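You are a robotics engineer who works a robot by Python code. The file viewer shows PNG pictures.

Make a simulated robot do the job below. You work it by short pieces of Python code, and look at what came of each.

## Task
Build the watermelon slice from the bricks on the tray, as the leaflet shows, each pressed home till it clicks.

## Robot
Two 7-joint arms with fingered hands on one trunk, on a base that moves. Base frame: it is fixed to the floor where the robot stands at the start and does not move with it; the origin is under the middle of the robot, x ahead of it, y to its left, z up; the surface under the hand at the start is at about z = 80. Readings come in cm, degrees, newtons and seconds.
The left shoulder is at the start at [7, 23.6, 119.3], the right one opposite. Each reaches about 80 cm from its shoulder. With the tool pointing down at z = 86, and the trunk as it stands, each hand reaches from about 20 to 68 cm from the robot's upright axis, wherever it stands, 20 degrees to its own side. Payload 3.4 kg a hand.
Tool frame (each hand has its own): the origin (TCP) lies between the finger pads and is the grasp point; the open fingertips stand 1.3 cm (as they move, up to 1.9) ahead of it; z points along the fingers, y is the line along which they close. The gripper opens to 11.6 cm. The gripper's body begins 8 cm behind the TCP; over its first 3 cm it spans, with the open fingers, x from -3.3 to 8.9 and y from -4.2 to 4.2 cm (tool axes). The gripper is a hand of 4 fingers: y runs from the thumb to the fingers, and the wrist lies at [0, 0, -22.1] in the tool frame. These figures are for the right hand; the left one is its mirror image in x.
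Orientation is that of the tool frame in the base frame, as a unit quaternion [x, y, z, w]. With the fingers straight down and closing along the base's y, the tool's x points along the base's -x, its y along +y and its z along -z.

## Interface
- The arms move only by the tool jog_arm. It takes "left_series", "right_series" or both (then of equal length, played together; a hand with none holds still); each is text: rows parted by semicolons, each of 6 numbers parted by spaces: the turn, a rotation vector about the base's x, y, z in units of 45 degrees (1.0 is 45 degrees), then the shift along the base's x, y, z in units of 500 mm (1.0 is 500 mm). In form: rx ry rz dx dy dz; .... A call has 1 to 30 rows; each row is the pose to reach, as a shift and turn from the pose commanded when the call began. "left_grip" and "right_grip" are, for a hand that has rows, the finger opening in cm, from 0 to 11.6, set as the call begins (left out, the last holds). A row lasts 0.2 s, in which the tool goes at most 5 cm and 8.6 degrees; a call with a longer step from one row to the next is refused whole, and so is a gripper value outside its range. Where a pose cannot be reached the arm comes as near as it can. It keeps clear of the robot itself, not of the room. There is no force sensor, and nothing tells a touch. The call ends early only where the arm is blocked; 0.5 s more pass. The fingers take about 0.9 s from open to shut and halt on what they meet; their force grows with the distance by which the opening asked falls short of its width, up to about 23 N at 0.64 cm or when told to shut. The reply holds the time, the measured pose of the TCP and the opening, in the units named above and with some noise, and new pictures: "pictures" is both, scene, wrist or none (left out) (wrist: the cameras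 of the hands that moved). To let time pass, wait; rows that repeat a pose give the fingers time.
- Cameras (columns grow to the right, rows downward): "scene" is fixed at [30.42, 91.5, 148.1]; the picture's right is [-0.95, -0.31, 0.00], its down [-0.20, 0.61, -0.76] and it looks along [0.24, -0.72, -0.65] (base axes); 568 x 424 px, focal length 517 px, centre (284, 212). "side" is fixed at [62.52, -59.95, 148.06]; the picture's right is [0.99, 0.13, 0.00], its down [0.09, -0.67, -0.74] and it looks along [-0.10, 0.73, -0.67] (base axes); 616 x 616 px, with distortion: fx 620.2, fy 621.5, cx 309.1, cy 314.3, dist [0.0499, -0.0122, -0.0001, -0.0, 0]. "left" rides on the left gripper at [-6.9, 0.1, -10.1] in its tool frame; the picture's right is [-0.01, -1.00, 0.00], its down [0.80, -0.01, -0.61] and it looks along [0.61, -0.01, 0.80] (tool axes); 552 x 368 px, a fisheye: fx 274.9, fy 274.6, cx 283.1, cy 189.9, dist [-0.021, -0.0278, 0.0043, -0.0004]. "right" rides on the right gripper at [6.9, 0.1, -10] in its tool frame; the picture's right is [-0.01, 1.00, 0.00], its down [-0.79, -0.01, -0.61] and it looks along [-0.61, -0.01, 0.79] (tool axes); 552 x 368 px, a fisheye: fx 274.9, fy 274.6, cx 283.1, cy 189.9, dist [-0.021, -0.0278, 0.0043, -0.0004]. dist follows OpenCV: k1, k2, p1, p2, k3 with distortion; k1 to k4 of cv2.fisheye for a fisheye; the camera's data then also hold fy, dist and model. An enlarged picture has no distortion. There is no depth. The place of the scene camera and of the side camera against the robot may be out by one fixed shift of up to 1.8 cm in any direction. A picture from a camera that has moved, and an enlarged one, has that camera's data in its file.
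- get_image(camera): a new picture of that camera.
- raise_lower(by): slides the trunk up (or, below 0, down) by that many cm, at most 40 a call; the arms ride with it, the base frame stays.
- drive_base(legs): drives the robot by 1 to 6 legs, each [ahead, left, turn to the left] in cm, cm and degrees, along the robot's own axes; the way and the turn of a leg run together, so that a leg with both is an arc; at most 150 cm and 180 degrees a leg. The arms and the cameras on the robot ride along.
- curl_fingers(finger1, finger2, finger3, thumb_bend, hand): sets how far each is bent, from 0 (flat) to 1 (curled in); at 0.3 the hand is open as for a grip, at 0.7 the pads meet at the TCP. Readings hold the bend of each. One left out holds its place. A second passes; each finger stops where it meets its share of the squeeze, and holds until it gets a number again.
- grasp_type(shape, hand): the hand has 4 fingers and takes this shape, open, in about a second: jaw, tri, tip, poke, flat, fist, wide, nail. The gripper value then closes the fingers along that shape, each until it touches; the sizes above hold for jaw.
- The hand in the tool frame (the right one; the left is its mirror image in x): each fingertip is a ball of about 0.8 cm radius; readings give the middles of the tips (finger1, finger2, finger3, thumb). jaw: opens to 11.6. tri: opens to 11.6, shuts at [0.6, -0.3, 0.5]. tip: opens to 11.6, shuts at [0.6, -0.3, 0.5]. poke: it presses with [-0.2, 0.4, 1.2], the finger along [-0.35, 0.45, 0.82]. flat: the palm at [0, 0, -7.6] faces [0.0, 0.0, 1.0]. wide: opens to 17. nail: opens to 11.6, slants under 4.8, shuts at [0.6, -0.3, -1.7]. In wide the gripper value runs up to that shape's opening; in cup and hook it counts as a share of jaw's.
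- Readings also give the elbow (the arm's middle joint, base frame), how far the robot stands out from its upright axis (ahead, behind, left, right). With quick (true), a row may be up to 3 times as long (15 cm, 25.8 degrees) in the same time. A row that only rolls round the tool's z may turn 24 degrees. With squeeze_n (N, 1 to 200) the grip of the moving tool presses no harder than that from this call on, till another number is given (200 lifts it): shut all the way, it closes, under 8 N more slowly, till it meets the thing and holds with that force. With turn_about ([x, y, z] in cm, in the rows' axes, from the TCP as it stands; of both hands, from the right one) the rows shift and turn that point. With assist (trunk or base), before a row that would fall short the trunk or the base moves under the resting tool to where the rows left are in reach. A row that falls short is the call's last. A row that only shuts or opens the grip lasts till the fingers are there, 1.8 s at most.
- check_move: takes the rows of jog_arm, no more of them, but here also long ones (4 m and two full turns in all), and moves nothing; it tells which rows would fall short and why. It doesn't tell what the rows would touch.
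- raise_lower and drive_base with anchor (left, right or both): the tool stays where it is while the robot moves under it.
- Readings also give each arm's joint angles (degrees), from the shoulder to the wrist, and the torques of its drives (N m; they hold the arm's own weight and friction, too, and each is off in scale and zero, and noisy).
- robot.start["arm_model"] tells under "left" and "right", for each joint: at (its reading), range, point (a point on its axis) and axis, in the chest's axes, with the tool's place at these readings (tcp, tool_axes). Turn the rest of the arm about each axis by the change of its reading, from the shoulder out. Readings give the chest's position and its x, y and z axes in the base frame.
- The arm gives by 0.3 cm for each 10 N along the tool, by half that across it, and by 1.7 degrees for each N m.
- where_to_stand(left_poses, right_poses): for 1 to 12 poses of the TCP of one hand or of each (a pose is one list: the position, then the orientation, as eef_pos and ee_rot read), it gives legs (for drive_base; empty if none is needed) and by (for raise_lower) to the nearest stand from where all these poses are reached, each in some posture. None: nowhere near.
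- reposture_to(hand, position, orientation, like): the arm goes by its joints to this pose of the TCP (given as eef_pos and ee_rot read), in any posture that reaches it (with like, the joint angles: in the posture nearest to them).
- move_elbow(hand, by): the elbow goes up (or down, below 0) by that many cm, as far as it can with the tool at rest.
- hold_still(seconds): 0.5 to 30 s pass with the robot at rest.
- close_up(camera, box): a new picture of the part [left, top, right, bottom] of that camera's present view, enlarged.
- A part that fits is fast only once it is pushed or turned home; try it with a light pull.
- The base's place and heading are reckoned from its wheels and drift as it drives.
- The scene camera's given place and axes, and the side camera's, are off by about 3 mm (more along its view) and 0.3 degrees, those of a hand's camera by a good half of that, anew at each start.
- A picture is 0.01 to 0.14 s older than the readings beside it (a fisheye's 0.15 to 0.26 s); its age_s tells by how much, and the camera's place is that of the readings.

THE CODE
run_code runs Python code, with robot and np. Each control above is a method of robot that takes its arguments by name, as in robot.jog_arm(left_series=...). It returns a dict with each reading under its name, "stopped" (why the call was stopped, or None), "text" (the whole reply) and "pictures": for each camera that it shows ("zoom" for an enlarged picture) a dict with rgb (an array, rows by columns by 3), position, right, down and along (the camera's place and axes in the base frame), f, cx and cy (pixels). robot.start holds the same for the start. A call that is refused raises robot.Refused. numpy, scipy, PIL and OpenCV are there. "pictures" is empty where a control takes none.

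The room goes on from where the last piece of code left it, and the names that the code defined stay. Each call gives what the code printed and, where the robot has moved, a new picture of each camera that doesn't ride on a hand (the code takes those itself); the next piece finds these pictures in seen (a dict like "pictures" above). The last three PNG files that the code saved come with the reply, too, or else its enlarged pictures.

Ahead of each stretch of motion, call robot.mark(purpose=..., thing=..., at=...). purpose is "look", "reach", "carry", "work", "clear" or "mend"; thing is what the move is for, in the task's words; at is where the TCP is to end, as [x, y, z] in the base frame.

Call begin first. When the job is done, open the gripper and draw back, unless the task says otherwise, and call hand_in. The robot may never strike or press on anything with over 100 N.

Request:
begin()

```text
The code runs in /workdir/runs/start0.
time_s: 0.0
left_eef_pos: [32.83, 36.62, 112.52]
left_ee_rot: [0.001, 1.0, 0.001, -0.001]
left_gripper_width: 11.6
left_shape: jaw
left_bend: [0.3, 0.3, 0.3, 0.3]
left_fingertips: [[-1.92, 6.58, 0.52], [1.96, 6.58, 0.55], [1.95, -6.58, 0.44], [-1.87, -6.58, 0.51]]
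left_joint angles: [4.3, 91.1, 26.5, 123.3, 109.0, -114.7, 127.6]
left_joint torques: [4.88, 8.17, 5.39, -1.27, 0.01, 0.04, 0.0]
left_elbow: [9.15, 50.97, 121.39]
right_eef_pos: [41.15, 1.69, 111.49]
right_ee_rot: [0.0, 1.0, -0.001, 0.0]
right_gripper_width: 11.59
right_shape: jaw
right_bend: [0.3, 0.3, 0.3, 0.3]
right_fingertips: [[1.9, 6.55, 0.51], [-1.94, 6.57, 0.5], [-1.87, -6.65, 0.42], [1.85, -6.62, 0.45]]
right_joint angles: [90.2, 9.1, -64.8, 91.4, 90.7, -115.2, -7.5]
right_joint torques: [8.52, -0.42, 3.11, 0.12, -0.13, 0.13, 0.15]
right_elbow: [34.49, -25.77, 120.68]
trunk travel left (down, up): [-70.0, 24.0]
robot x, y, heading: [0.04, 0.06, -0.1]
stands out: [45.1, 26.3, 57.5, 31.7]
chest position: [0.31, 0.18, 119.35]
chest axes: [[1.0, 0.0, -0.0023], [0.0, 1.0, -0.0015], [0.0023, 0.0015, 1.0]]
at 0 s; pictures: scene, side
```

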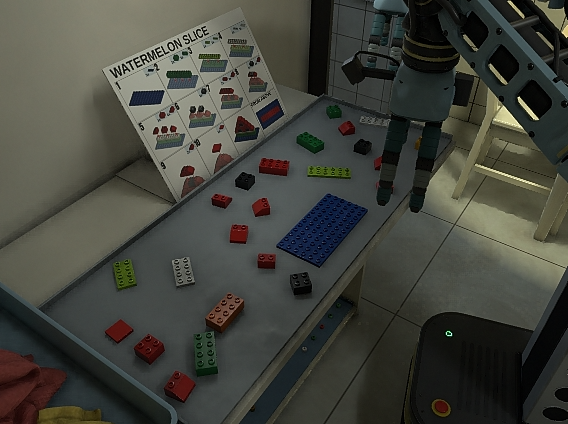

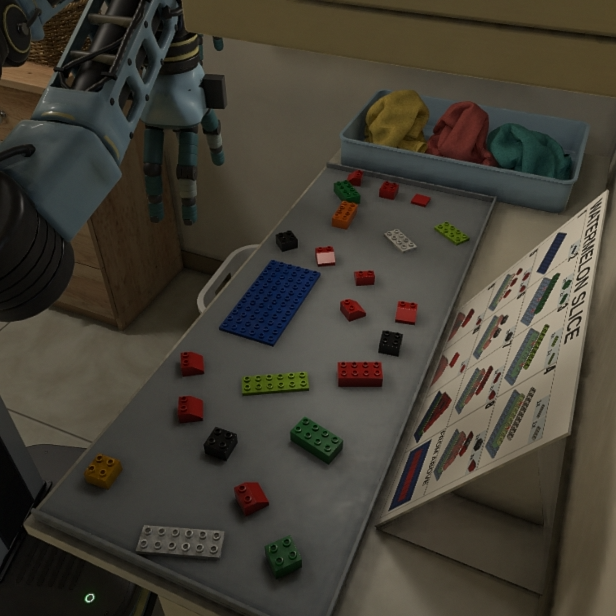

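```python
from PIL import Image
import json
print(robot.start.keys())
print(robot.start['text'])
print(robot.start['arm_model'])
r=robot.close_up(camera='scene',box=[95,0,295,200])
p=r['pictures']['zoom']; print(p['rgb'].shape,{k:v for k,v in p.items() if k!='rgb'})
Image.fromarray(p['rgb']).save('a.png')
r=robot.close_up(camera='side',box=[370,180,616,540])
p=r['pictures']['zoom']; print(p['rgb'].shape)
Image.fromarray(p['rgb']).save('b.png')
```

```text
dict_keys(['stopped', 'text', 'time_s', 'left_eef_pos', 'left_ee_rot', 'left_gripper_width', 'left_shape', 'left_bend', 'left_fingertips', 'left_joint angles', 'left_joint torques', 'left_elbow', 'right_eef_pos', 'right_ee_rot', 'right_gripper_width', 'right_shape', 'right_bend', 'right_fingertips', 'right_joint angles', 'right_joint torques', 'right_elbow', 'trunk travel left (down, up)', 'robot x, y, heading', 'stands out', 'chest position', 'chest axes', 'pictures', 'arm_model'])
time_s: 0.0
left_eef_pos: [32.83, 36.62, 112.52]
left_ee_rot: [0.001, 1.0, 0.001, -0.001]
left_gripper_width: 11.6
left_shape: jaw
left_bend: [0.3, 0.3, 0.3, 0.3]
left_fingertips: [[-1.92, 6.58, 0.52], [1.96, 6.58, 0.55], [1.95, -6.58, 0.44], [-1.87, -6.58, 0.51]]
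left_joint angles: [4.3, 91.1, 26.5, 123.3, 109.0, -114.7, 127.6]
left_joint torques: [4.88, 8.17, 5.39, -1.27, 0.01, 0.04, 0.0]
left_elbow: [9.15, 50.97, 121.39]
right_eef_pos: [41.15, 1.69, 111.49]
right_ee_rot: [0.0, 1.0, -0.001, 0.0]
right_gripper_width: 11.59
right_shape: jaw
right_bend: [0.3, 0.3, 0.3, 0.3]
right_fingertips: [[1.9, 6.55, 0.51], [-1.94, 6.57, 0.5], [-1.87, -6.65, 0.42], [1.85, -6.62, 0.45]]
right_joint angles: [90.2, 9.1, -64.8, 91.4, 90.7, -115.2, -7.5]
right_joint torques: [8.52, -0.42, 3.11, 0.12, -0.13, 0.13, 0.15]
right_elbow: [34.49, -25.77, 120.68]
trunk travel left (down, up): [-70.0, 24.0]
robot x, y, heading: [0.04, 0.06, -0.1]
stands out: [45.1, 26.3, 57.5, 31.7]
chest position: [0.31, 0.18, 119.35]
chest axes: [[1.0, 0.0, -0.0023], [0.0, 1.0, -0.0015], [0.0023, 0.0015, 1.0]]
{'left': {'at': [4.32, 91.11, 26.54, 123.29, 109.03, -114.7, 127.64], 'range': [[-66.0, 170.0], [-23.0, 147.0], [-147.0, 147.0], [2.0, 144.0], [-164.0, 164.0], [-115.0, 115.0], [-172.0, 172.0]], 'point': [[6.73, 16.74, 0.05], [6.73, 23.43, 0.06], [6.72, 31.64, 0.23], [9.15, 50.75, 2.1], [17.46, 47.72, 7.03], [32.27, 36.24, 15.67], [32.28, 36.25, 10.17]], 'axis': [[0.0, -1.0, -0.0015], [0.997, -0.0001, 0.0776], [0.0015, -0.9998, -0.0208], [0.5148, 0.0186, -0.8571], [-0.7174, 0.5567, -0.4188], [-0.6115, -0.7912, -0.0041], [-0.0034, -0.0026, 1.0]], 'slides': [False, False, False, False, False, False, False], 'tcp': [32.34, 36.29, -6.47], 'tool_axes': [[-1.0, 0.001, -0.0034], [0.001, 1.0, 0.0026], [0.0034, 0.0026, -1.0]]}, 'right': {'at': [90.2, 9.1, -64.78, 91.41, 90.74, -115.23, -7.52], 'range': [[-66.0, 170.0], [-23.0, 147.0], [-147.0, 147.0], [2.0, 144.0], [-164.0, 164.0], [-115.0, 115.0], [-172.0, 172.0]], 'point': [[6.73, -17.09, 0.0], [6.73, -23.78, -0.01], [14.83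, -25.08, 0.03], [34.14, -25.55, 1.36], [38.11, -17.24, 5.57], [40.51, 1.26, 14.4], [40.53, 1.27, 8.9]], 'axis': [[0.0, -1.0, -0.0015], [0.0057, 0.0015, -1.0], [0.9874, -0.1582, 0.0054], [-0.0726, -0.4221, 0.9036], [0.1163, 0.8963, 0.428], [0.9914, -0.1307, 0.0042], [0.0044, 0.0014, -1.0]], 'slides': [False, False, False, False, False, False, False], 'tcp': [40.61, 1.29, -7.74], 'tool_axes': [[-1.0, -0.0002, -0.0044], [-0.0002, 1.0, 0.0014], [0.0044, 0.0014, -1.0]]}}
(424, 568, 3) {'position': array([ 30.42,  91.5 , 148.1 ]), 'right': array([-0.9493, -0.3144,  0.    ]), 'down': array([-0.2036,  0.6146, -0.7621]), 'along': array([ 0.2396, -0.7235, -0.6474]), 'f': 1096.0, 'cx': 472.7, 'cy': 449.4, 'age_s': 0.108}
(616, 616, 3)
at 0 s; pictures: a.png, b.png
```

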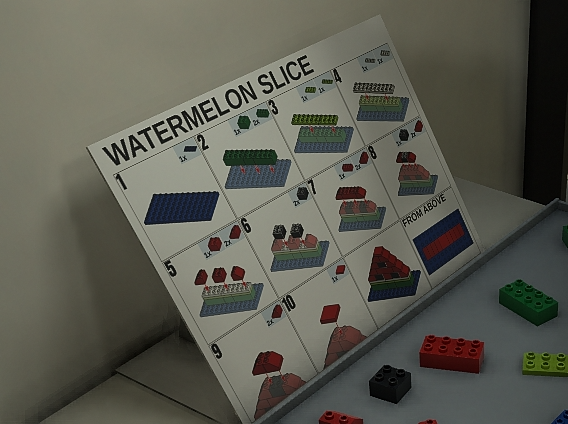

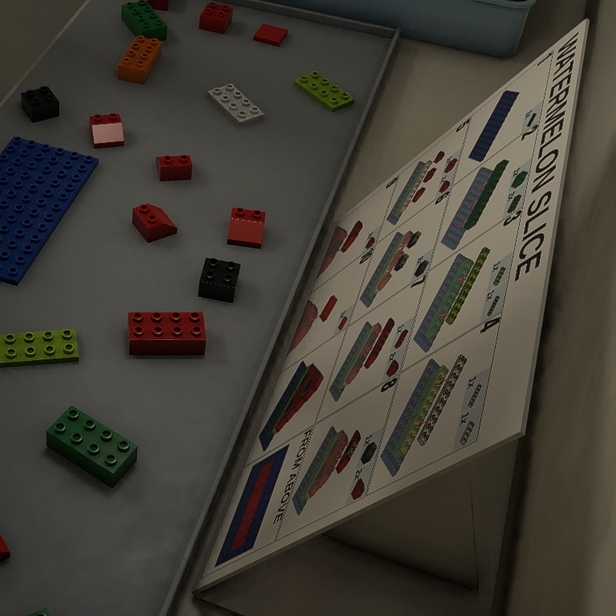

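```python
import cv2
def zoom(cam,box):
    return robot.close_up(camera=cam,box=[float(b) for b in box])['pictures']['zoom']
def bright(a,g=0.7):
    return (255*(a/255.)**g).astype(np.uint8)
def save(a,name,s=1,g=0.7):
    a=bright(a,g)
    if s!=1: a=cv2.resize(a,None,fx=s,fy=s,interpolation=cv2.INTER_CUBIC)
    Image.fromarray(a).save(name)
save(zoom('scene',[110,55,204,125])['rgb'],'a.png',2)
save(zoom('scene',[180,20,274,90])['rgb'],'b.png',2)
save(zoom('scene',[130,95,224,165])['rgb'],'c.png',2)
```

```text
at 0 s; pictures: a.png, b.png, c.png
```

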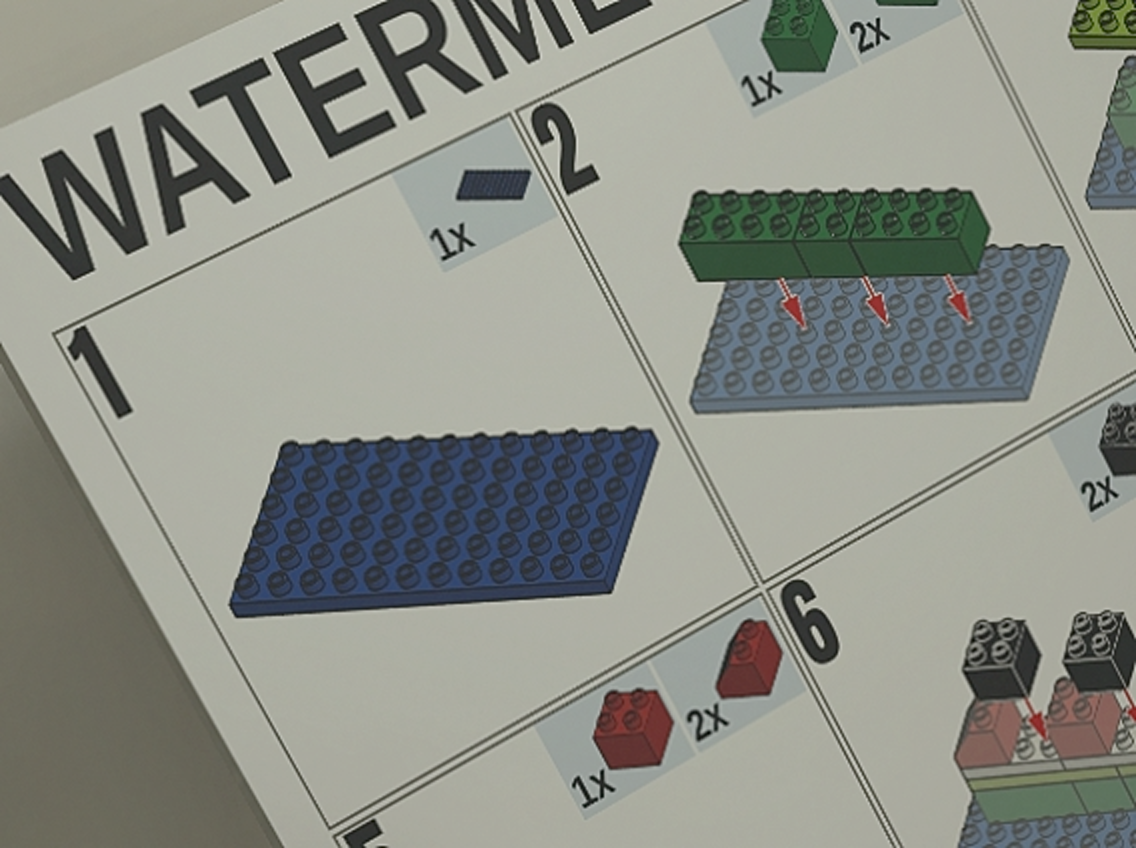

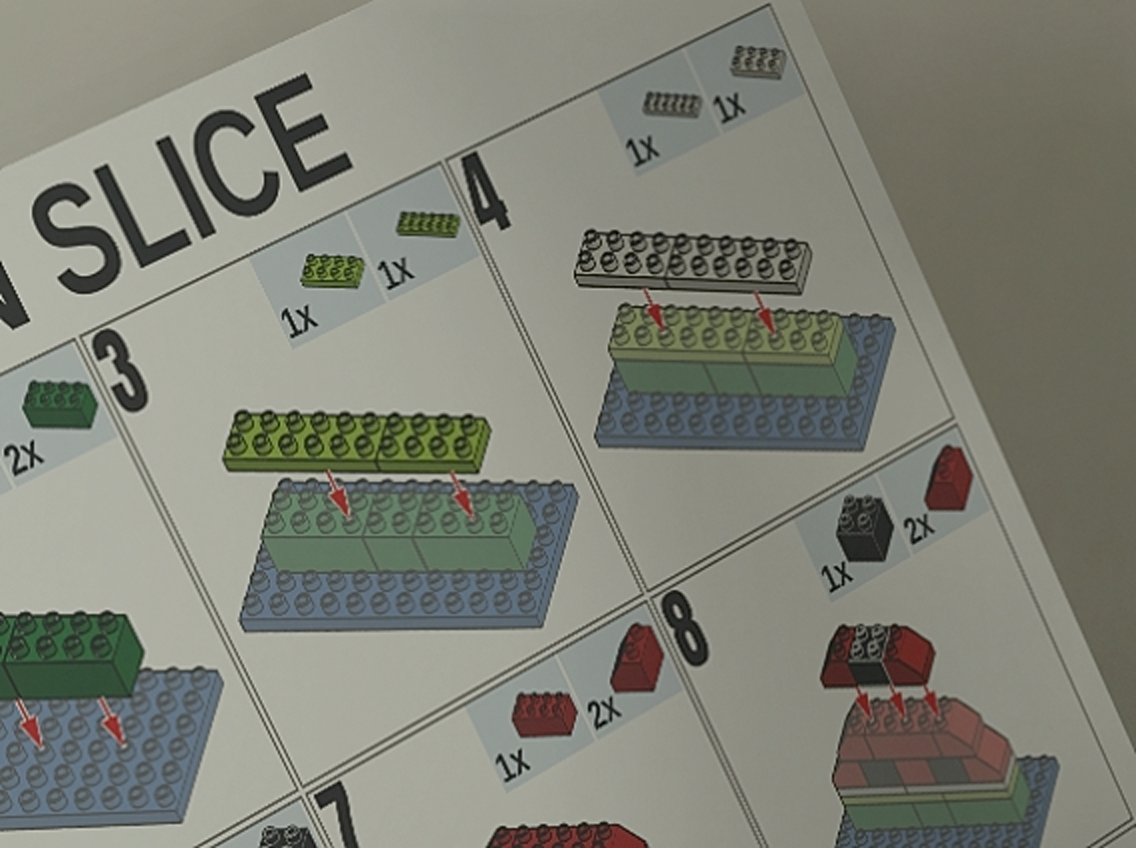

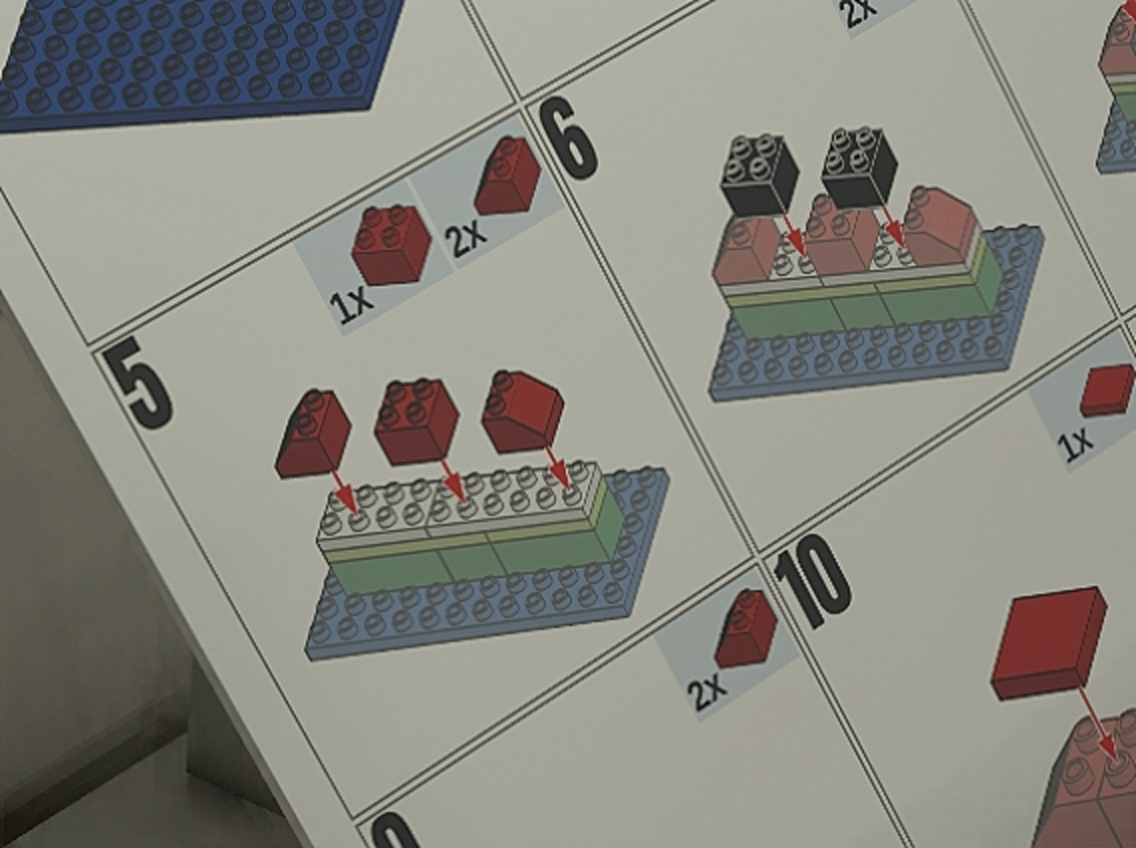

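```python
save(zoom('scene',[200,55,294,125])['rgb'],'a.png',2)
save(zoom('scene',[200,85,294,155])['rgb'],'b.png',2)
save(zoom('scene',[150,130,244,200])['rgb'],'c.png',2)
```

```text
at 0 s; pictures: a.png, b.png, c.png
```

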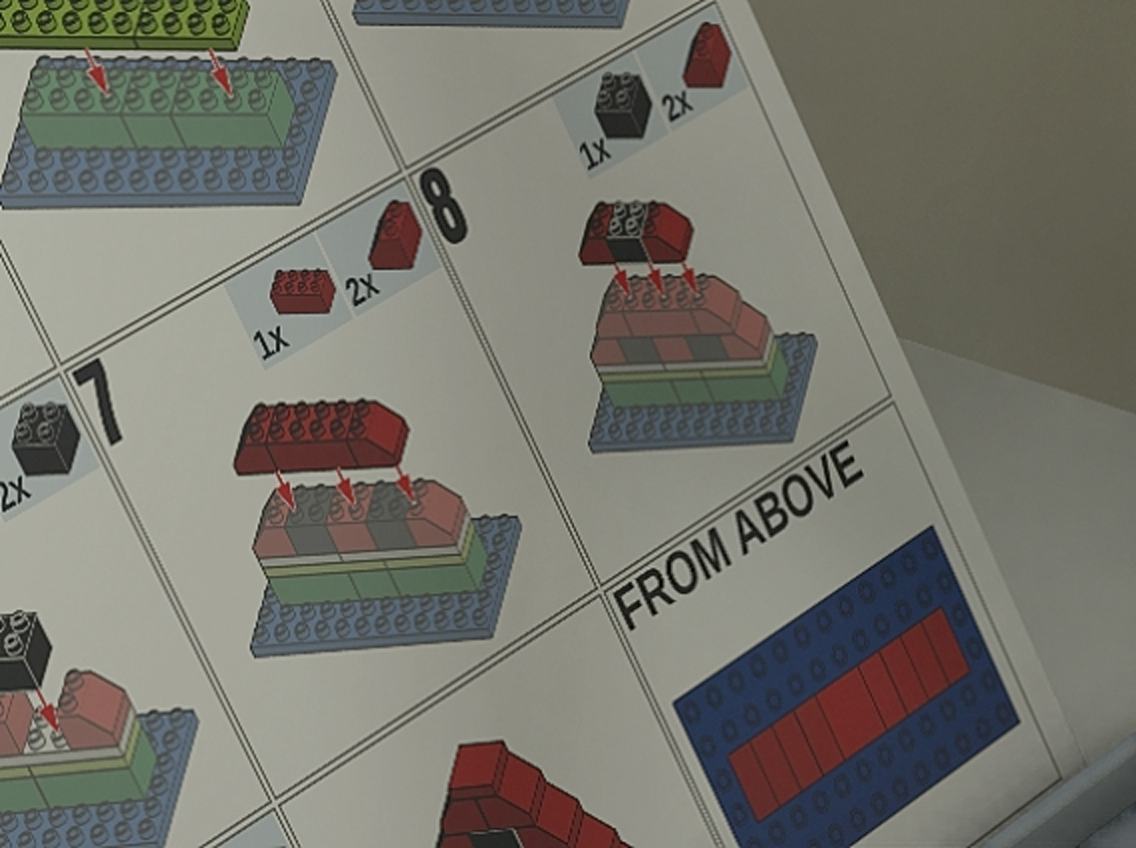

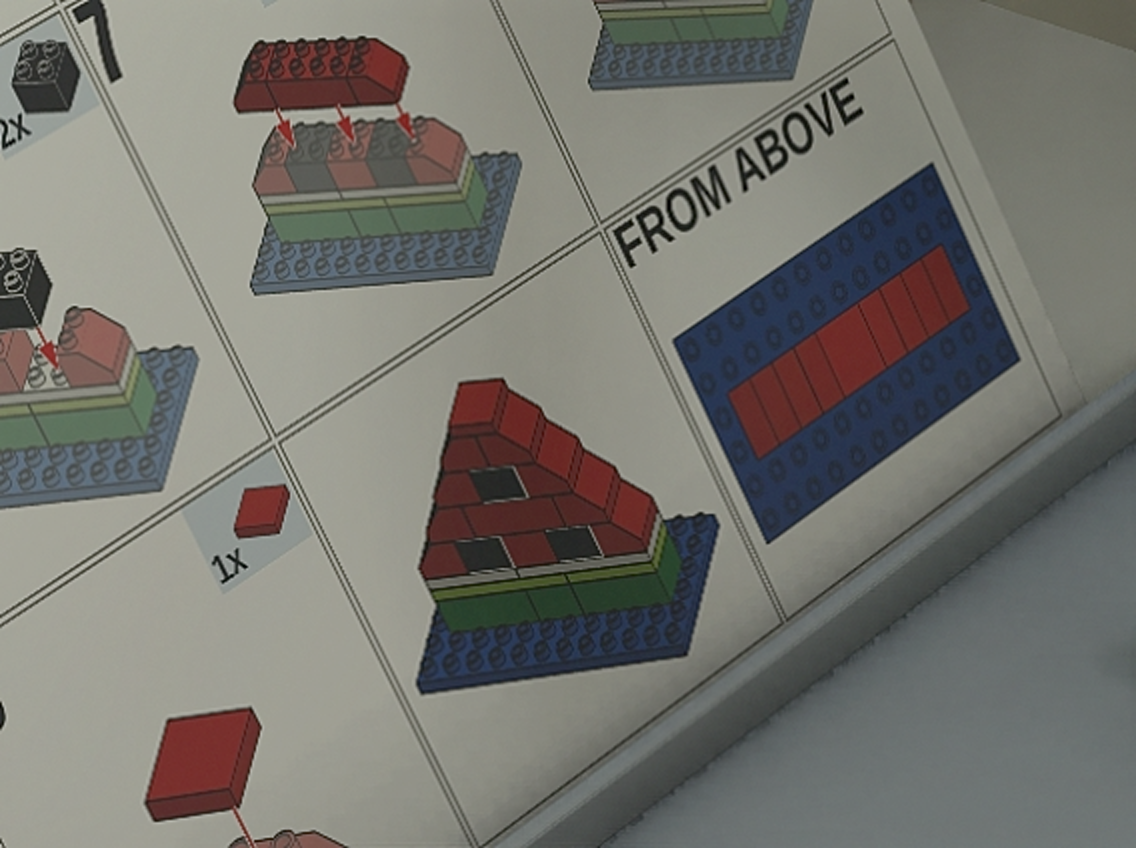

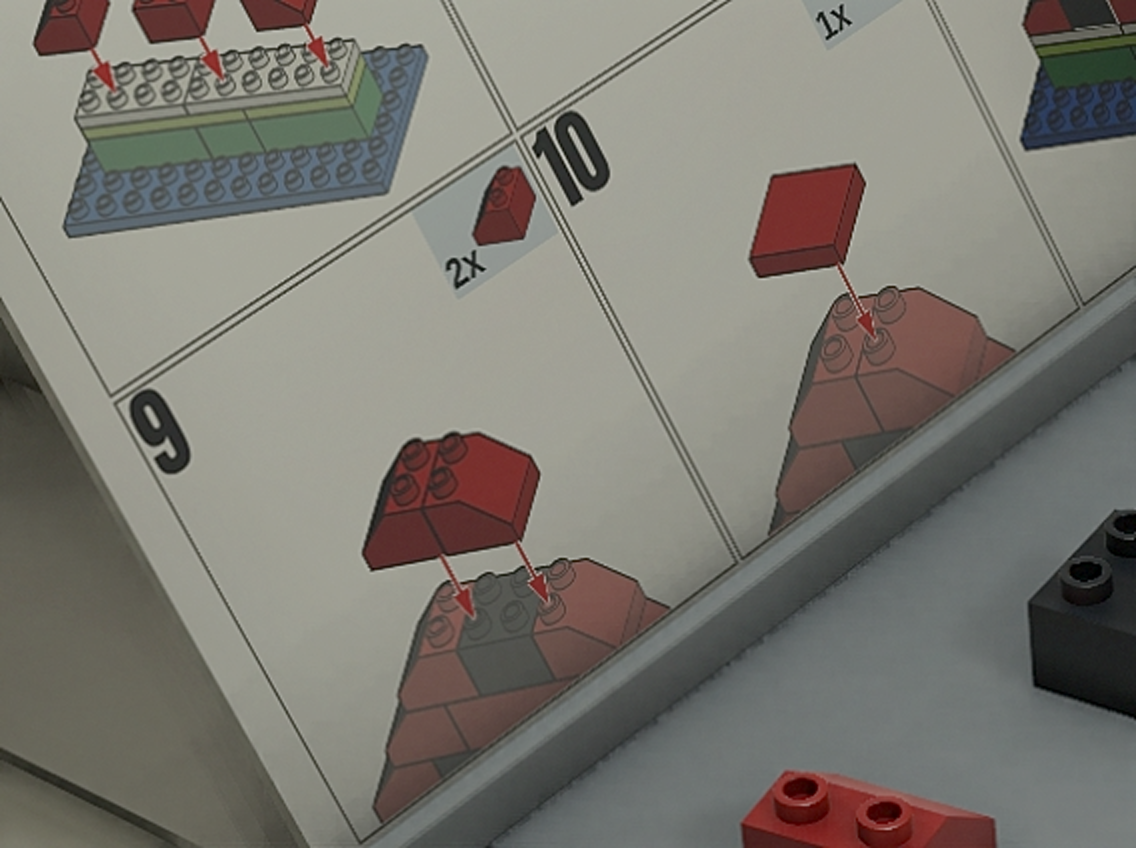

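```python
save(zoom('side',[20,330,340,616])['rgb'],'a.png',2)
save(zoom('side',[210,160,490,400])['rgb'],'b.png',2)
save(zoom('scene',[90,190,400,424])['rgb'],'c.png',2)
```

```text
at 0 s; pictures: a.png, b.png, c.png
```

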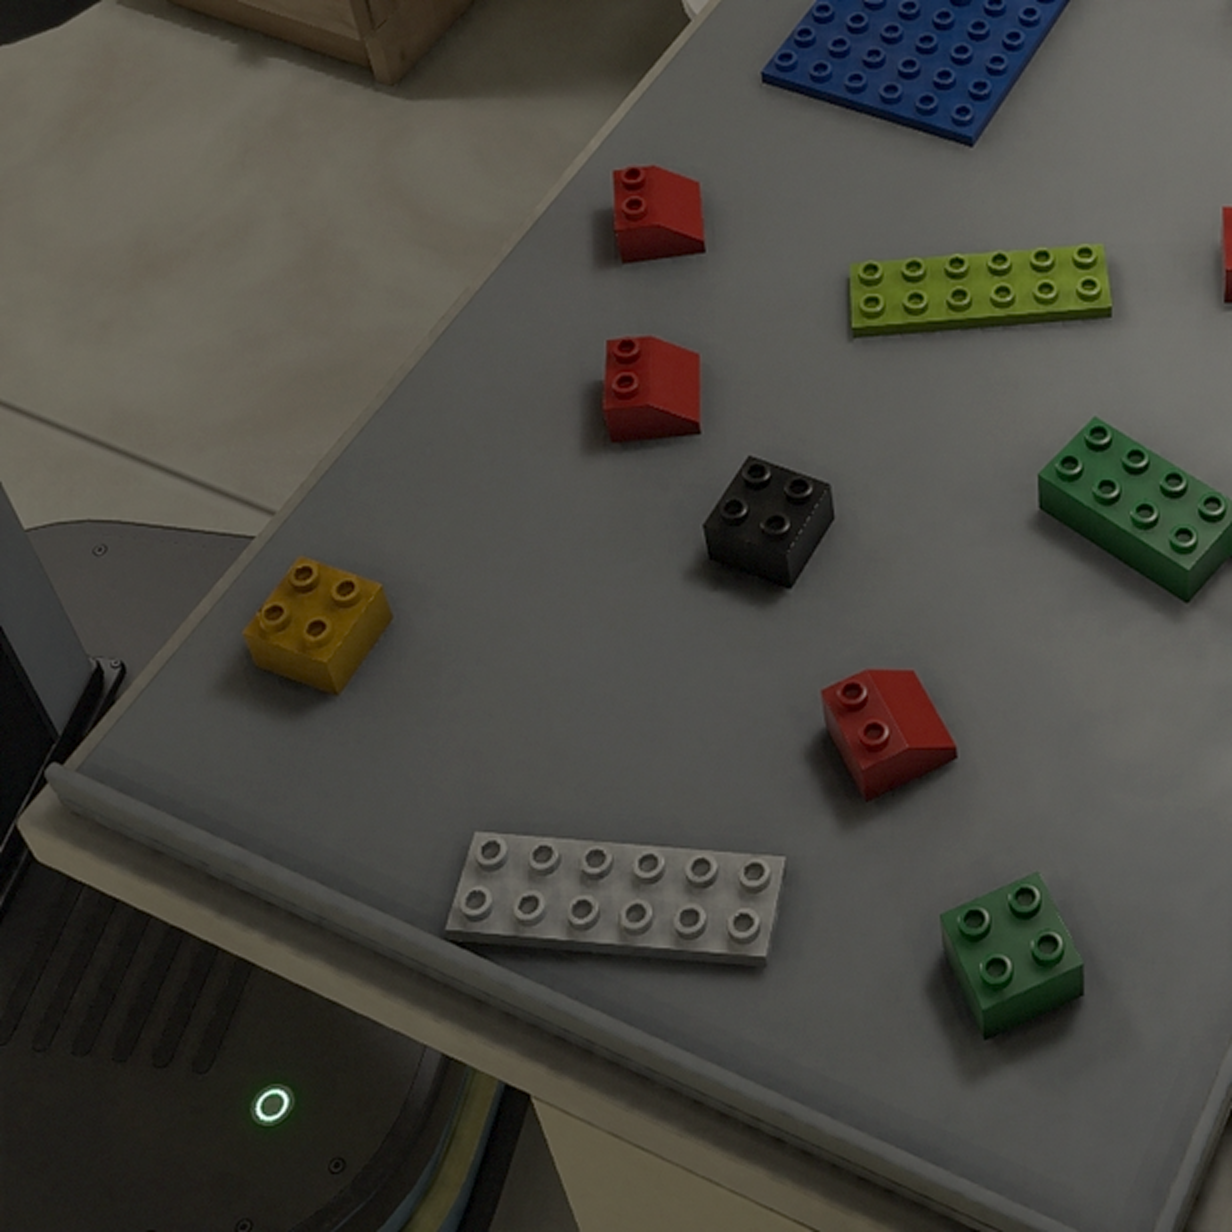

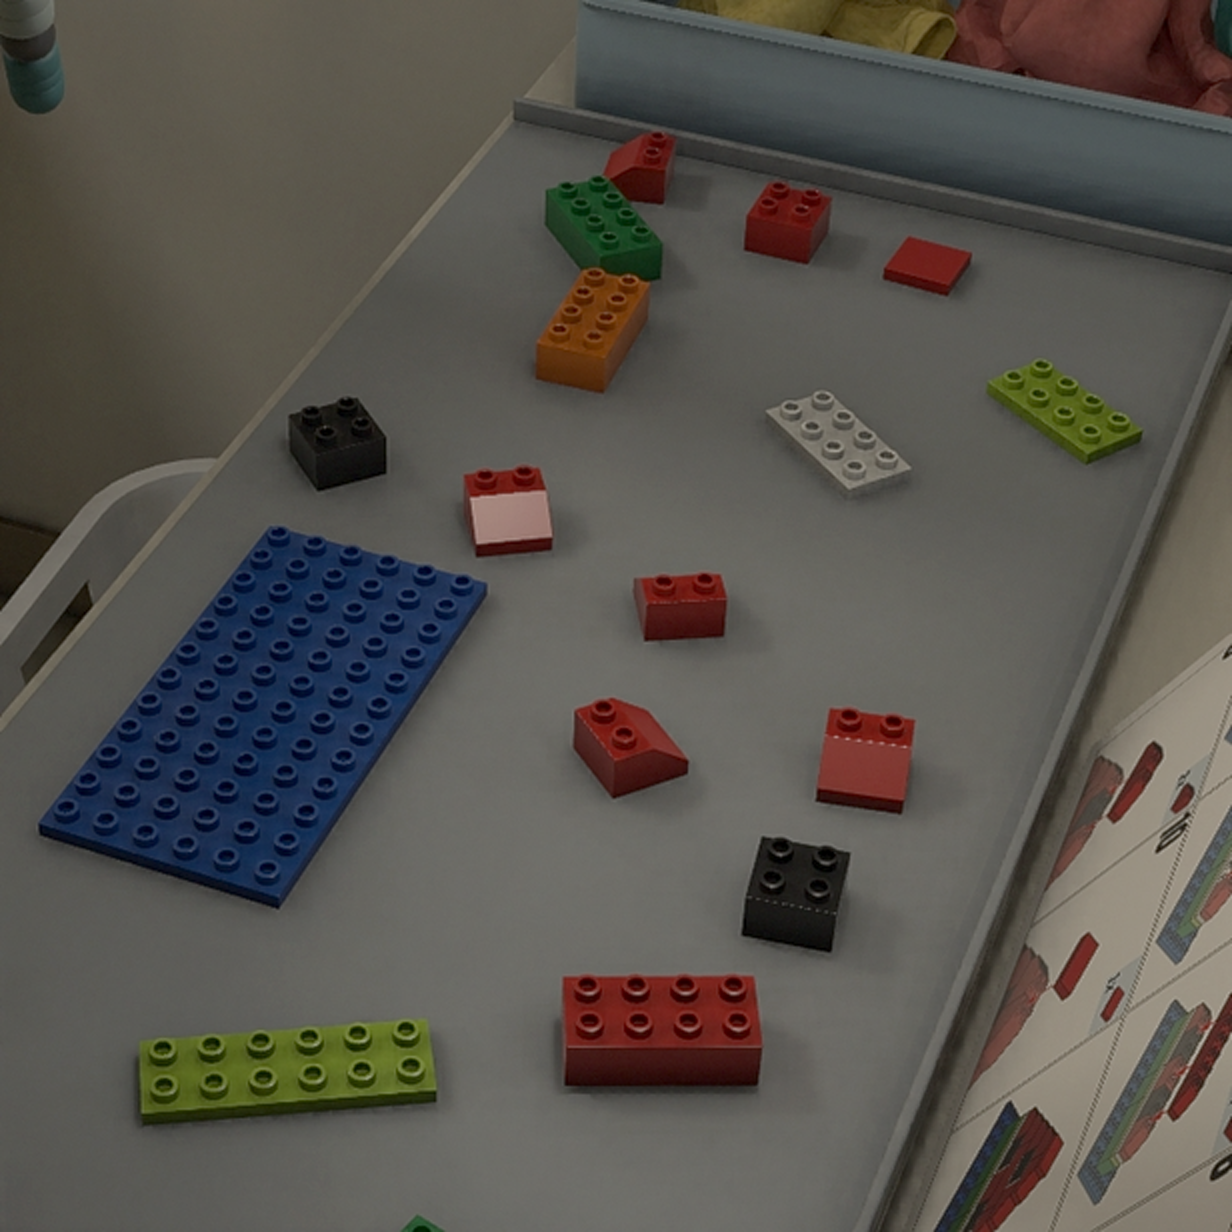

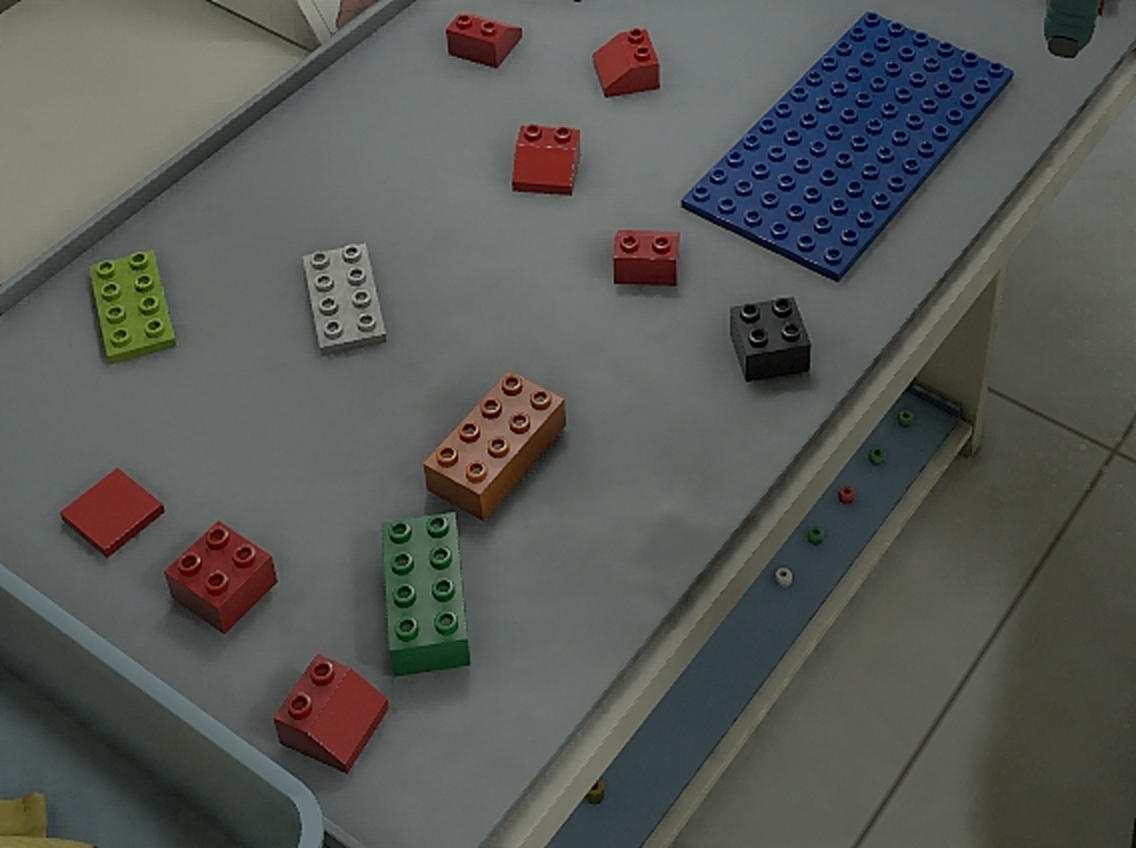

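```python
from scipy.spatial.transform import Rotation as Rot
from scipy.optimize import least_squares
np.set_printoptions(precision=3,suppress=True,linewidth=160)
for k,p in robot.start['pictures'].items(): print(k,{a:b for a,b in p.items() if a!='rgb'})
def camR(c):
    R=np.array([c['right'],c['down'],c['along']],float)
    u,s,vt=np.linalg.svd(R); return u@vt
def proj(c,P):
    P=np.atleast_2d(np.array(P,float)); q=(P-np.array(c['position']))@camR(c).T
    x=q[:,0]/q[:,2]; y=q[:,1]/q[:,2]
    d=c.get('dist')
    if d is not None:
        if 'fish' in str(c.get('model')):
            r=np.hypot(q[:,0],q[:,1]); th=np.arctan2(r,q[:,2]); td=th*(1+d[0]*th**2+d[1]*th**4+d[2]*th**6+d[3]*th**8)
            x=q[:,0]/np.maximum(r,1e-9)*td; y=q[:,1]/np.maximum(r,1e-9)*td
        else:
            r2=x*x+y*y; k=1+d[0]*r2+d[1]*r2**2+d[4]*r2**3
            x,y=x*k+2*d[2]*x*y+d[3]*(r2+2*x*x), y*k+d[2]*(r2+2*y*y)+2*d[3]*x*y
    return np.c_[c['f']*x+c['cx'], c.get('fy',c['f'])*y+c['cy']]
def ray(c,uv):
    uv=np.atleast_2d(np.array(uv,float))
    x=(uv[:,0]-c['cx'])/c['f']; y=(uv[:,1]-c['cy'])/c.get('fy',c['f'])
    d=c.get('dist')
    if d is not None:
        pts=np.c_[x,y].reshape(-1,1,2)
        if 'fish' in str(c.get('model')): o=cv2.fisheye.undistortPoints(pts,np.eye(3),np.array(d,float))
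        else: o=cv2.undistortPoints(pts,np.eye(3),np.array(d,float))
        x,y=o[:,0,0],o[:,0,1]
    v=np.c_[x,y,np.ones(len(x))]@camR(c)
    return v/np.linalg.norm(v,axis=1,keepdims=True)
def onz(c,uv,z):
    v=ray(c,uv); o=np.array(c['position'],float)
    return o+v*((z-o[2])/v[:,2])[:,None]
def tri(obs):
    A=np.zeros((3,3)); b=np.zeros(3)
    for c,uv in obs:
        v=ray(c,uv)[0]; M=np.eye(3)-np.outer(v,v); A+=M; b+=M@np.array(c['position'])
    P=np.linalg.solve(A,b)
    return P,[float(np.linalg.norm(np.cross(ray(c,uv)[0],P-np.array(c['position'])))) for c,uv in obs]
zs=zoom('side',[212,245,327,360]); zc=zoom('scene',[265,185,380,271])
print({a:b for a,b in zs.items() if a!='rgb'})
save(zs['rgb'],'a.png',2); save(zc['rgb'],'b.png',2)
```

```text
scene {'position': array([ 30.42,  91.5 , 148.1 ]), 'right': array([-0.949, -0.314,  0.   ]), 'down': array([-0.204,  0.615, -0.762]), 'along': array([ 0.24 , -0.724, -0.647]), 'f': 517.0, 'cx': 284.0, 'cy': 212.0, 'age_s': 0.108}
right {'position': array([ 34.24,   1.66, 121.45]), 'right': array([ 0.009,  1.   , -0.001]), 'down': array([ 0.795, -0.007,  0.606]), 'along': array([ 0.606, -0.007, -0.795]), 'f': 274.9, 'cx': 283.1, 'cy': 189.9, 'fy': 274.6, 'dist': array([-0.021, -0.028,  0.004, -0.   ]), 'model': 'fisheye', 'age_s': 0.18}
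left {'position': array([ 39.46,  36.72, 122.75]), 'right': array([ 0.008, -1.   , -0.001]), 'down': array([-0.794, -0.007,  0.608]), 'along': array([-0.608, -0.004, -0.794]), 'f': 274.9, 'cx': 283.1, 'cy': 189.9, 'fy': 274.6, 'dist': array([-0.021, -0.028,  0.004, -0.   ]), 'model': 'fisheye', 'age_s': 0.199}
side {'position': array([ 62.52, -59.95, 148.06]), 'right': array([0.991, 0.133, 0.   ]), 'down': array([ 0.089, -0.665, -0.741]), 'along': array([-0.099,  0.735, -0.671]), 'f': 620.2, 'cx': 309.1, 'cy': 314.3, 'fy': 621.5, 'dist': array([ 0.05 , -0.012, -0.   , -0.   ,  0.   ]), 'model': 'radial', 'age_s': 0.071}
{'position': array([ 62.52, -59.95, 148.06]), 'right': array([0.991, 0.133, 0.   ]), 'down': array([ 0.089, -0.665, -0.741]), 'along': array([-0.099,  0.735, -0.671]), 'f': 3325.2, 'cx': 519.7, 'cy': 370.9, 'age_s': 0.071}
at 0 s; pictures: a.png, b.png
```

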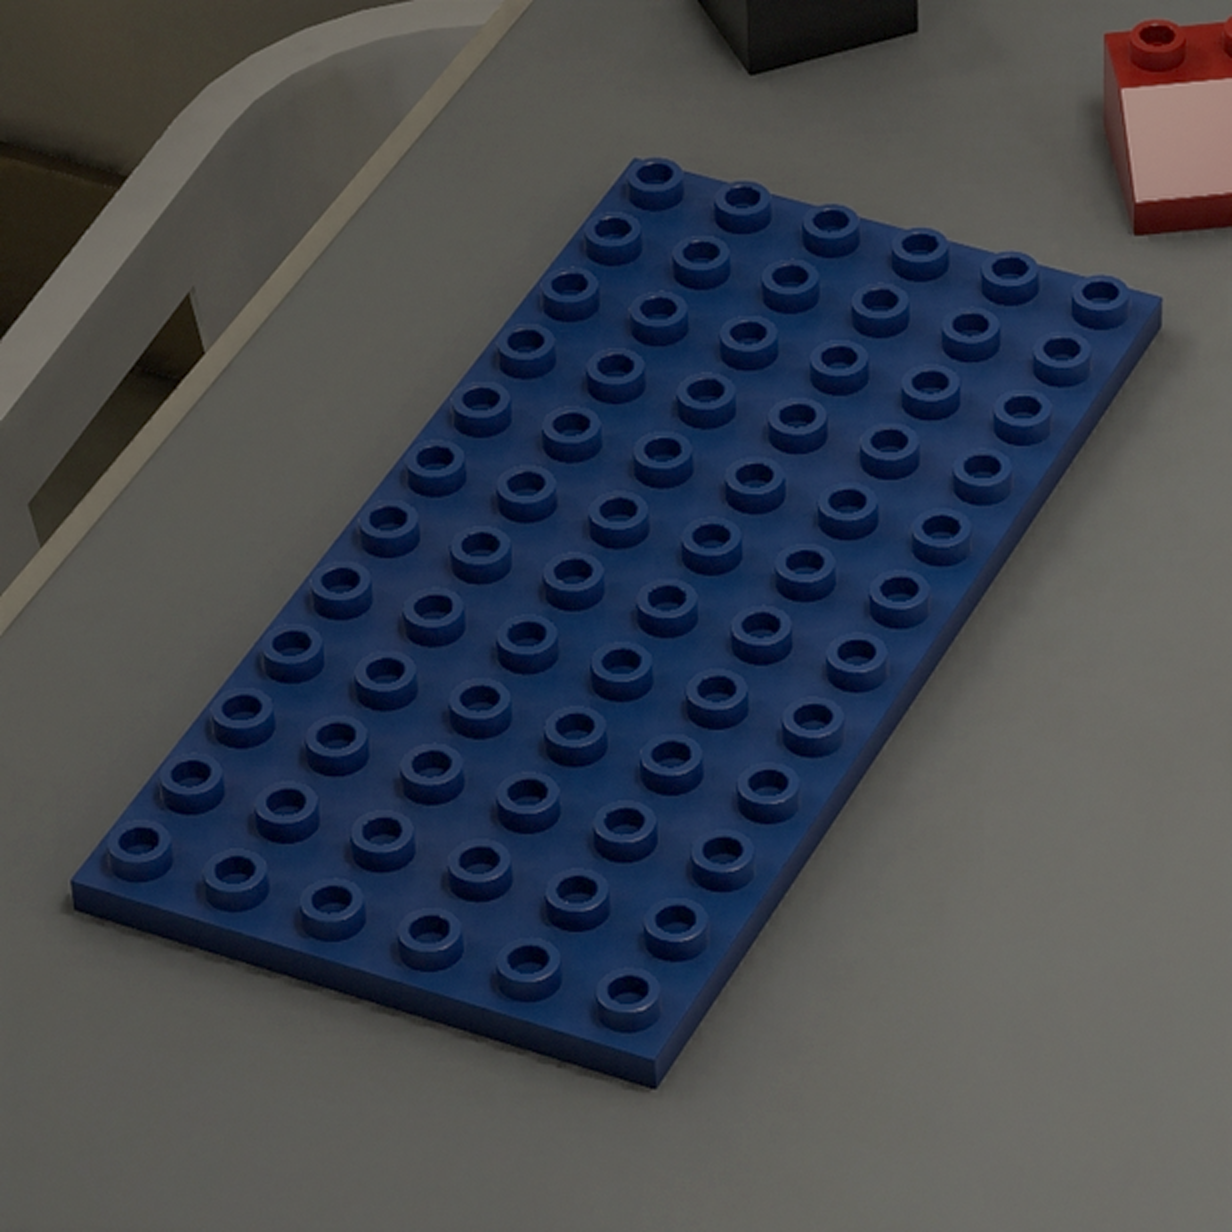

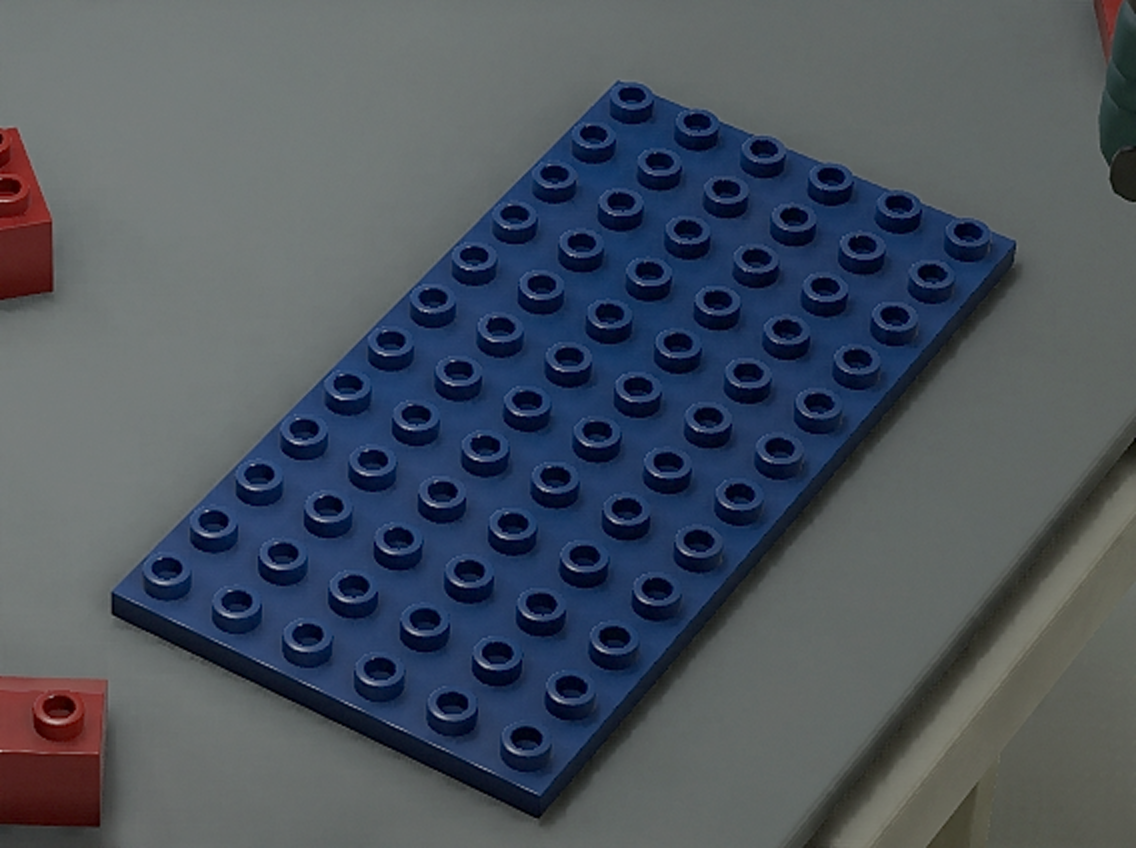

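```python
S=[(72,882),(657,1062),(1161,298),(636,158)]; C=[(1016,241),(618,81),(112,596),(540,796)]
Ps=[]
for s,c in zip(S,C):
    P,e=tri([(zs,np.array(s)/2),(zc,np.array(c)/2)]); Ps.append(P); print(P,e)
Ps=np.array(Ps); print([np.linalg.norm(Ps[i]-Ps[(i+1)%4]) for i in range(4)])
save(robot.start['pictures']['right']['rgb'],'a.png',2); save(robot.start['pictures']['left']['rgb'],'b.png',2)
```

```text
[39.152  9.346 80.216] [0.4096615437269805, 0.4096615437269884]
[48.362  6.821 80.211] [0.3606638594621504, 0.36066385946215795]
[53.466 25.372 80.278] [0.375336920837364, 0.37533692083737713]
[44.304 27.86  80.313] [0.3956188242404596, 0.3956188242404348]
[np.float64(9.549191709861597), np.float64(19.240434355143528), np.float64(9.494144309071954), np.float64(19.21833074943209)]
at 0 s; pictures: a.png, b.png
```

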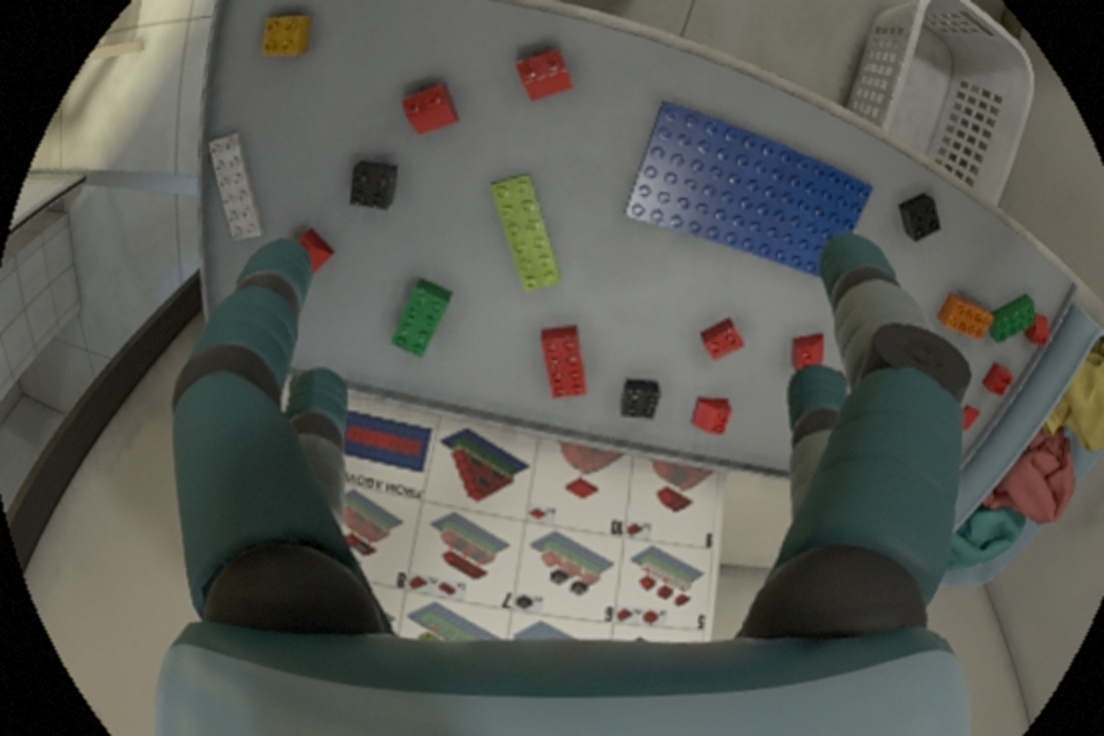

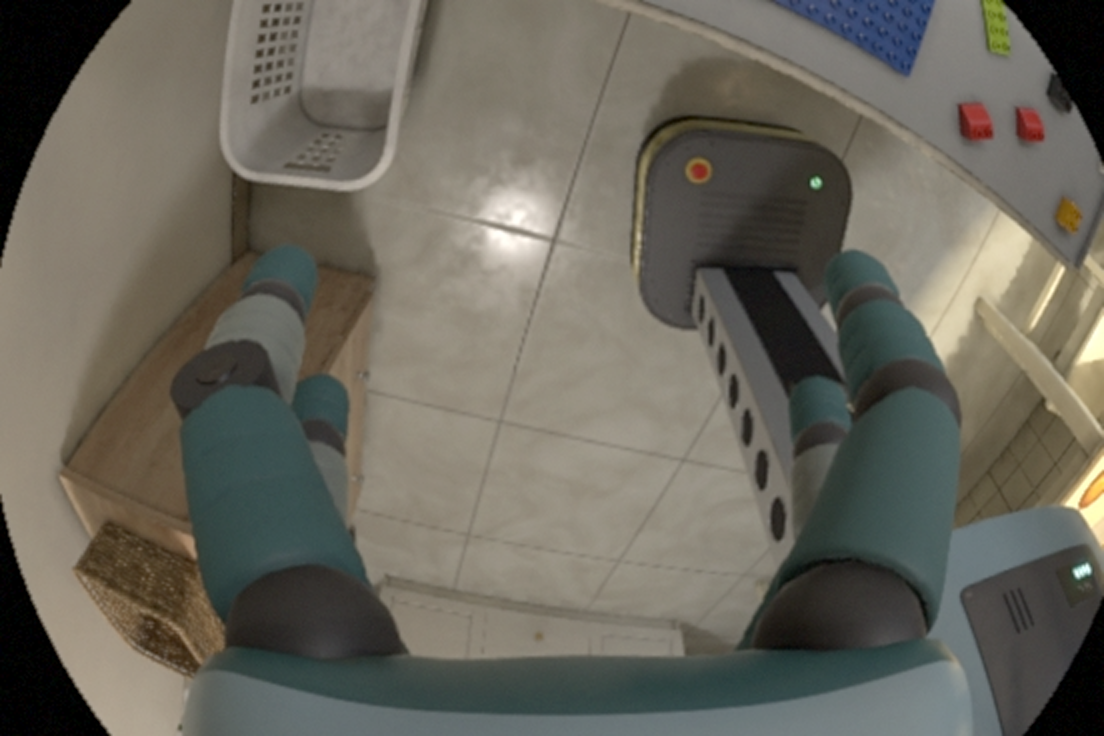

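```python
za=zoom('side',[20,330,340,616]); zb=zoom('side',[210,160,490,400])
ZT=79.62
raw={
'sA':(za,'slope',[(632,175),(634,205)],(690,215)),
'sB':(za,'slope',[(626,347),(625,382)],(690,395)),
'sC':(za,'slope',[(851,691),(874,732)],(930,715)),
'k1':(za,'b2',[(757,471),(799,486),(734,508),(775,523)]),
'ye':(za,'b2',[(304,574),(346,589),(275,613),(316,628)]),
'w6':(za,'p6',[(491,849),(755,872),(476,901),(743,922)]),
'g2':(za,'b2',[(973,917),(1025,897),(996,967),(1047,945)]),
'gR':(za,'b4',[(1098,434),(1213,506),(1069,464),(1184,537)]),
'l6':(za,'p6',[(870,271),(1085,254),(872,302),(1088,286)]),
'r4':(zb,'b4',[(587,987),(733,986),(589,1022),(738,1021)]),
'k2':(zb,'b2',[(780,847),(825,855),(771,879),(818,887)]),
'sD':(zb,'slope',[(849,717),(894,722)],(865,790)),
'sE':(zb,'slope',[(602,708),(624,736)],(670,735)),
'sF':(zb,'slope',[(663,582),(705,580)],(680,550)),
'sG':(zb,'slope',[(485,476),(523,472)],(510,535)),
'k3':(zb,'b2',[(310,412),(347,403),(326,432),(362,424)]),
'w4':(zb,'p4',[(791,408),(855,467),(822,397),(886,457)]),
'l4':(zb,'p4',[(1013,377),(1090,432),(1041,366),(1119,420)]),
'or':(zb,'b4',[(594,274),(559,329),(629,280),(593,336)]),
'gL':(zb,'b4',[(567,188),(609,237),(598,181),(641,230)]),
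'sH':(zb,'slope',[(658,137),(652,153)],(615,150)),
'r2':(zb,'b2',[(779,187),(812,194),(768,203),(801,210)]),
'ti':(zb,'tile',[(909,236),(971,251),(884,269),(947,285)]),
}
HH={'slope':1.92,'b2':1.92,'b4':1.92,'p4':.64,'p6':.64,'tile':.64,'base':.64}
B={}
for n,v in raw.items():
    c,t,pts=v[:3]
    P=onz(c,np.array(pts)/2,ZT+HH[t]+(0 if t=='tile' else .4))
    if t=='slope':
        d=P[1]-P[0]; u=np.array([-d[1],d[0]]); u/=np.linalg.norm(u)
        q=onz(c,np.array(v[3])/2,ZT+1.9)[0]
        if (q-P.mean(0))[:2]@u<0: u=-u
        ctr=P.mean(0)[:2]+0.8*u
    else:
        u=(P[1]-P[0]+P[3]-P[2])[:2]; ctr=P.mean(0)[:2]
    B[n]=dict(t=t,x=ctr[0],y=ctr[1],z=ZT,yaw=np.degrees(np.arctan2(u[1],u[0])))
    print(n,t,ctr,round(B[n]['yaw'],1))
B['base']=dict(t='base',x=46.7,y=17.4,z=ZT,yaw=74.5)
z1=zoom('side',[225,470,285,530]); z2=zoom('side',[130,495,233,598]); z3=zoom('side',[395,180,445,230])
save(z1['rgb'],'a.png',1.5); save(z2['rgb'],'b.png',1.5); save(zoom('scene',[370,90,450,220])['rgb'],'c.png',2,0.55)
```

```text
sA slope [36.834  0.818] 18.7
sB slope [38.964 -7.552] 14.9
sC slope [ 50.023 -19.772] 37.4
k1 b2 [ 44.485 -12.691] -15.3
ye b2 [ 30.863 -18.664] -13.4
w6 p6 [ 43.067 -26.248] 2.6
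g2 b2 [ 55.116 -26.737] 31.1
gR b4 [ 56.869 -10.523] -30.3
l6 p6 [49.626 -0.972] 13.5
r4 b4 [61.683  1.868] 8.2
k2 b2 [65.901  8.93 ] -6.7
sD slope [68.247 16.256] -92.1
sE slope [59.564 16.095] 32.8
sF slope [60.753 25.101] 102.0
sG slope [53.418 29.607] -72.3
k3 b2 [45.757 33.391] 29.9
w4 p4 [66.685 36.999] -55.1
l4 p4 [76.319 40.793] -49.6
or b4 [55.662 43.482] -103.8
gL b4 [55.364 51.645] -60.3
sH slope [56.501 57.923] 173.7
r2 b2 [63.908 53.716] -15.5
ti tile [70.482 51.912] -18.7
at 0 s; pictures: a.png, b.png, c.png
```

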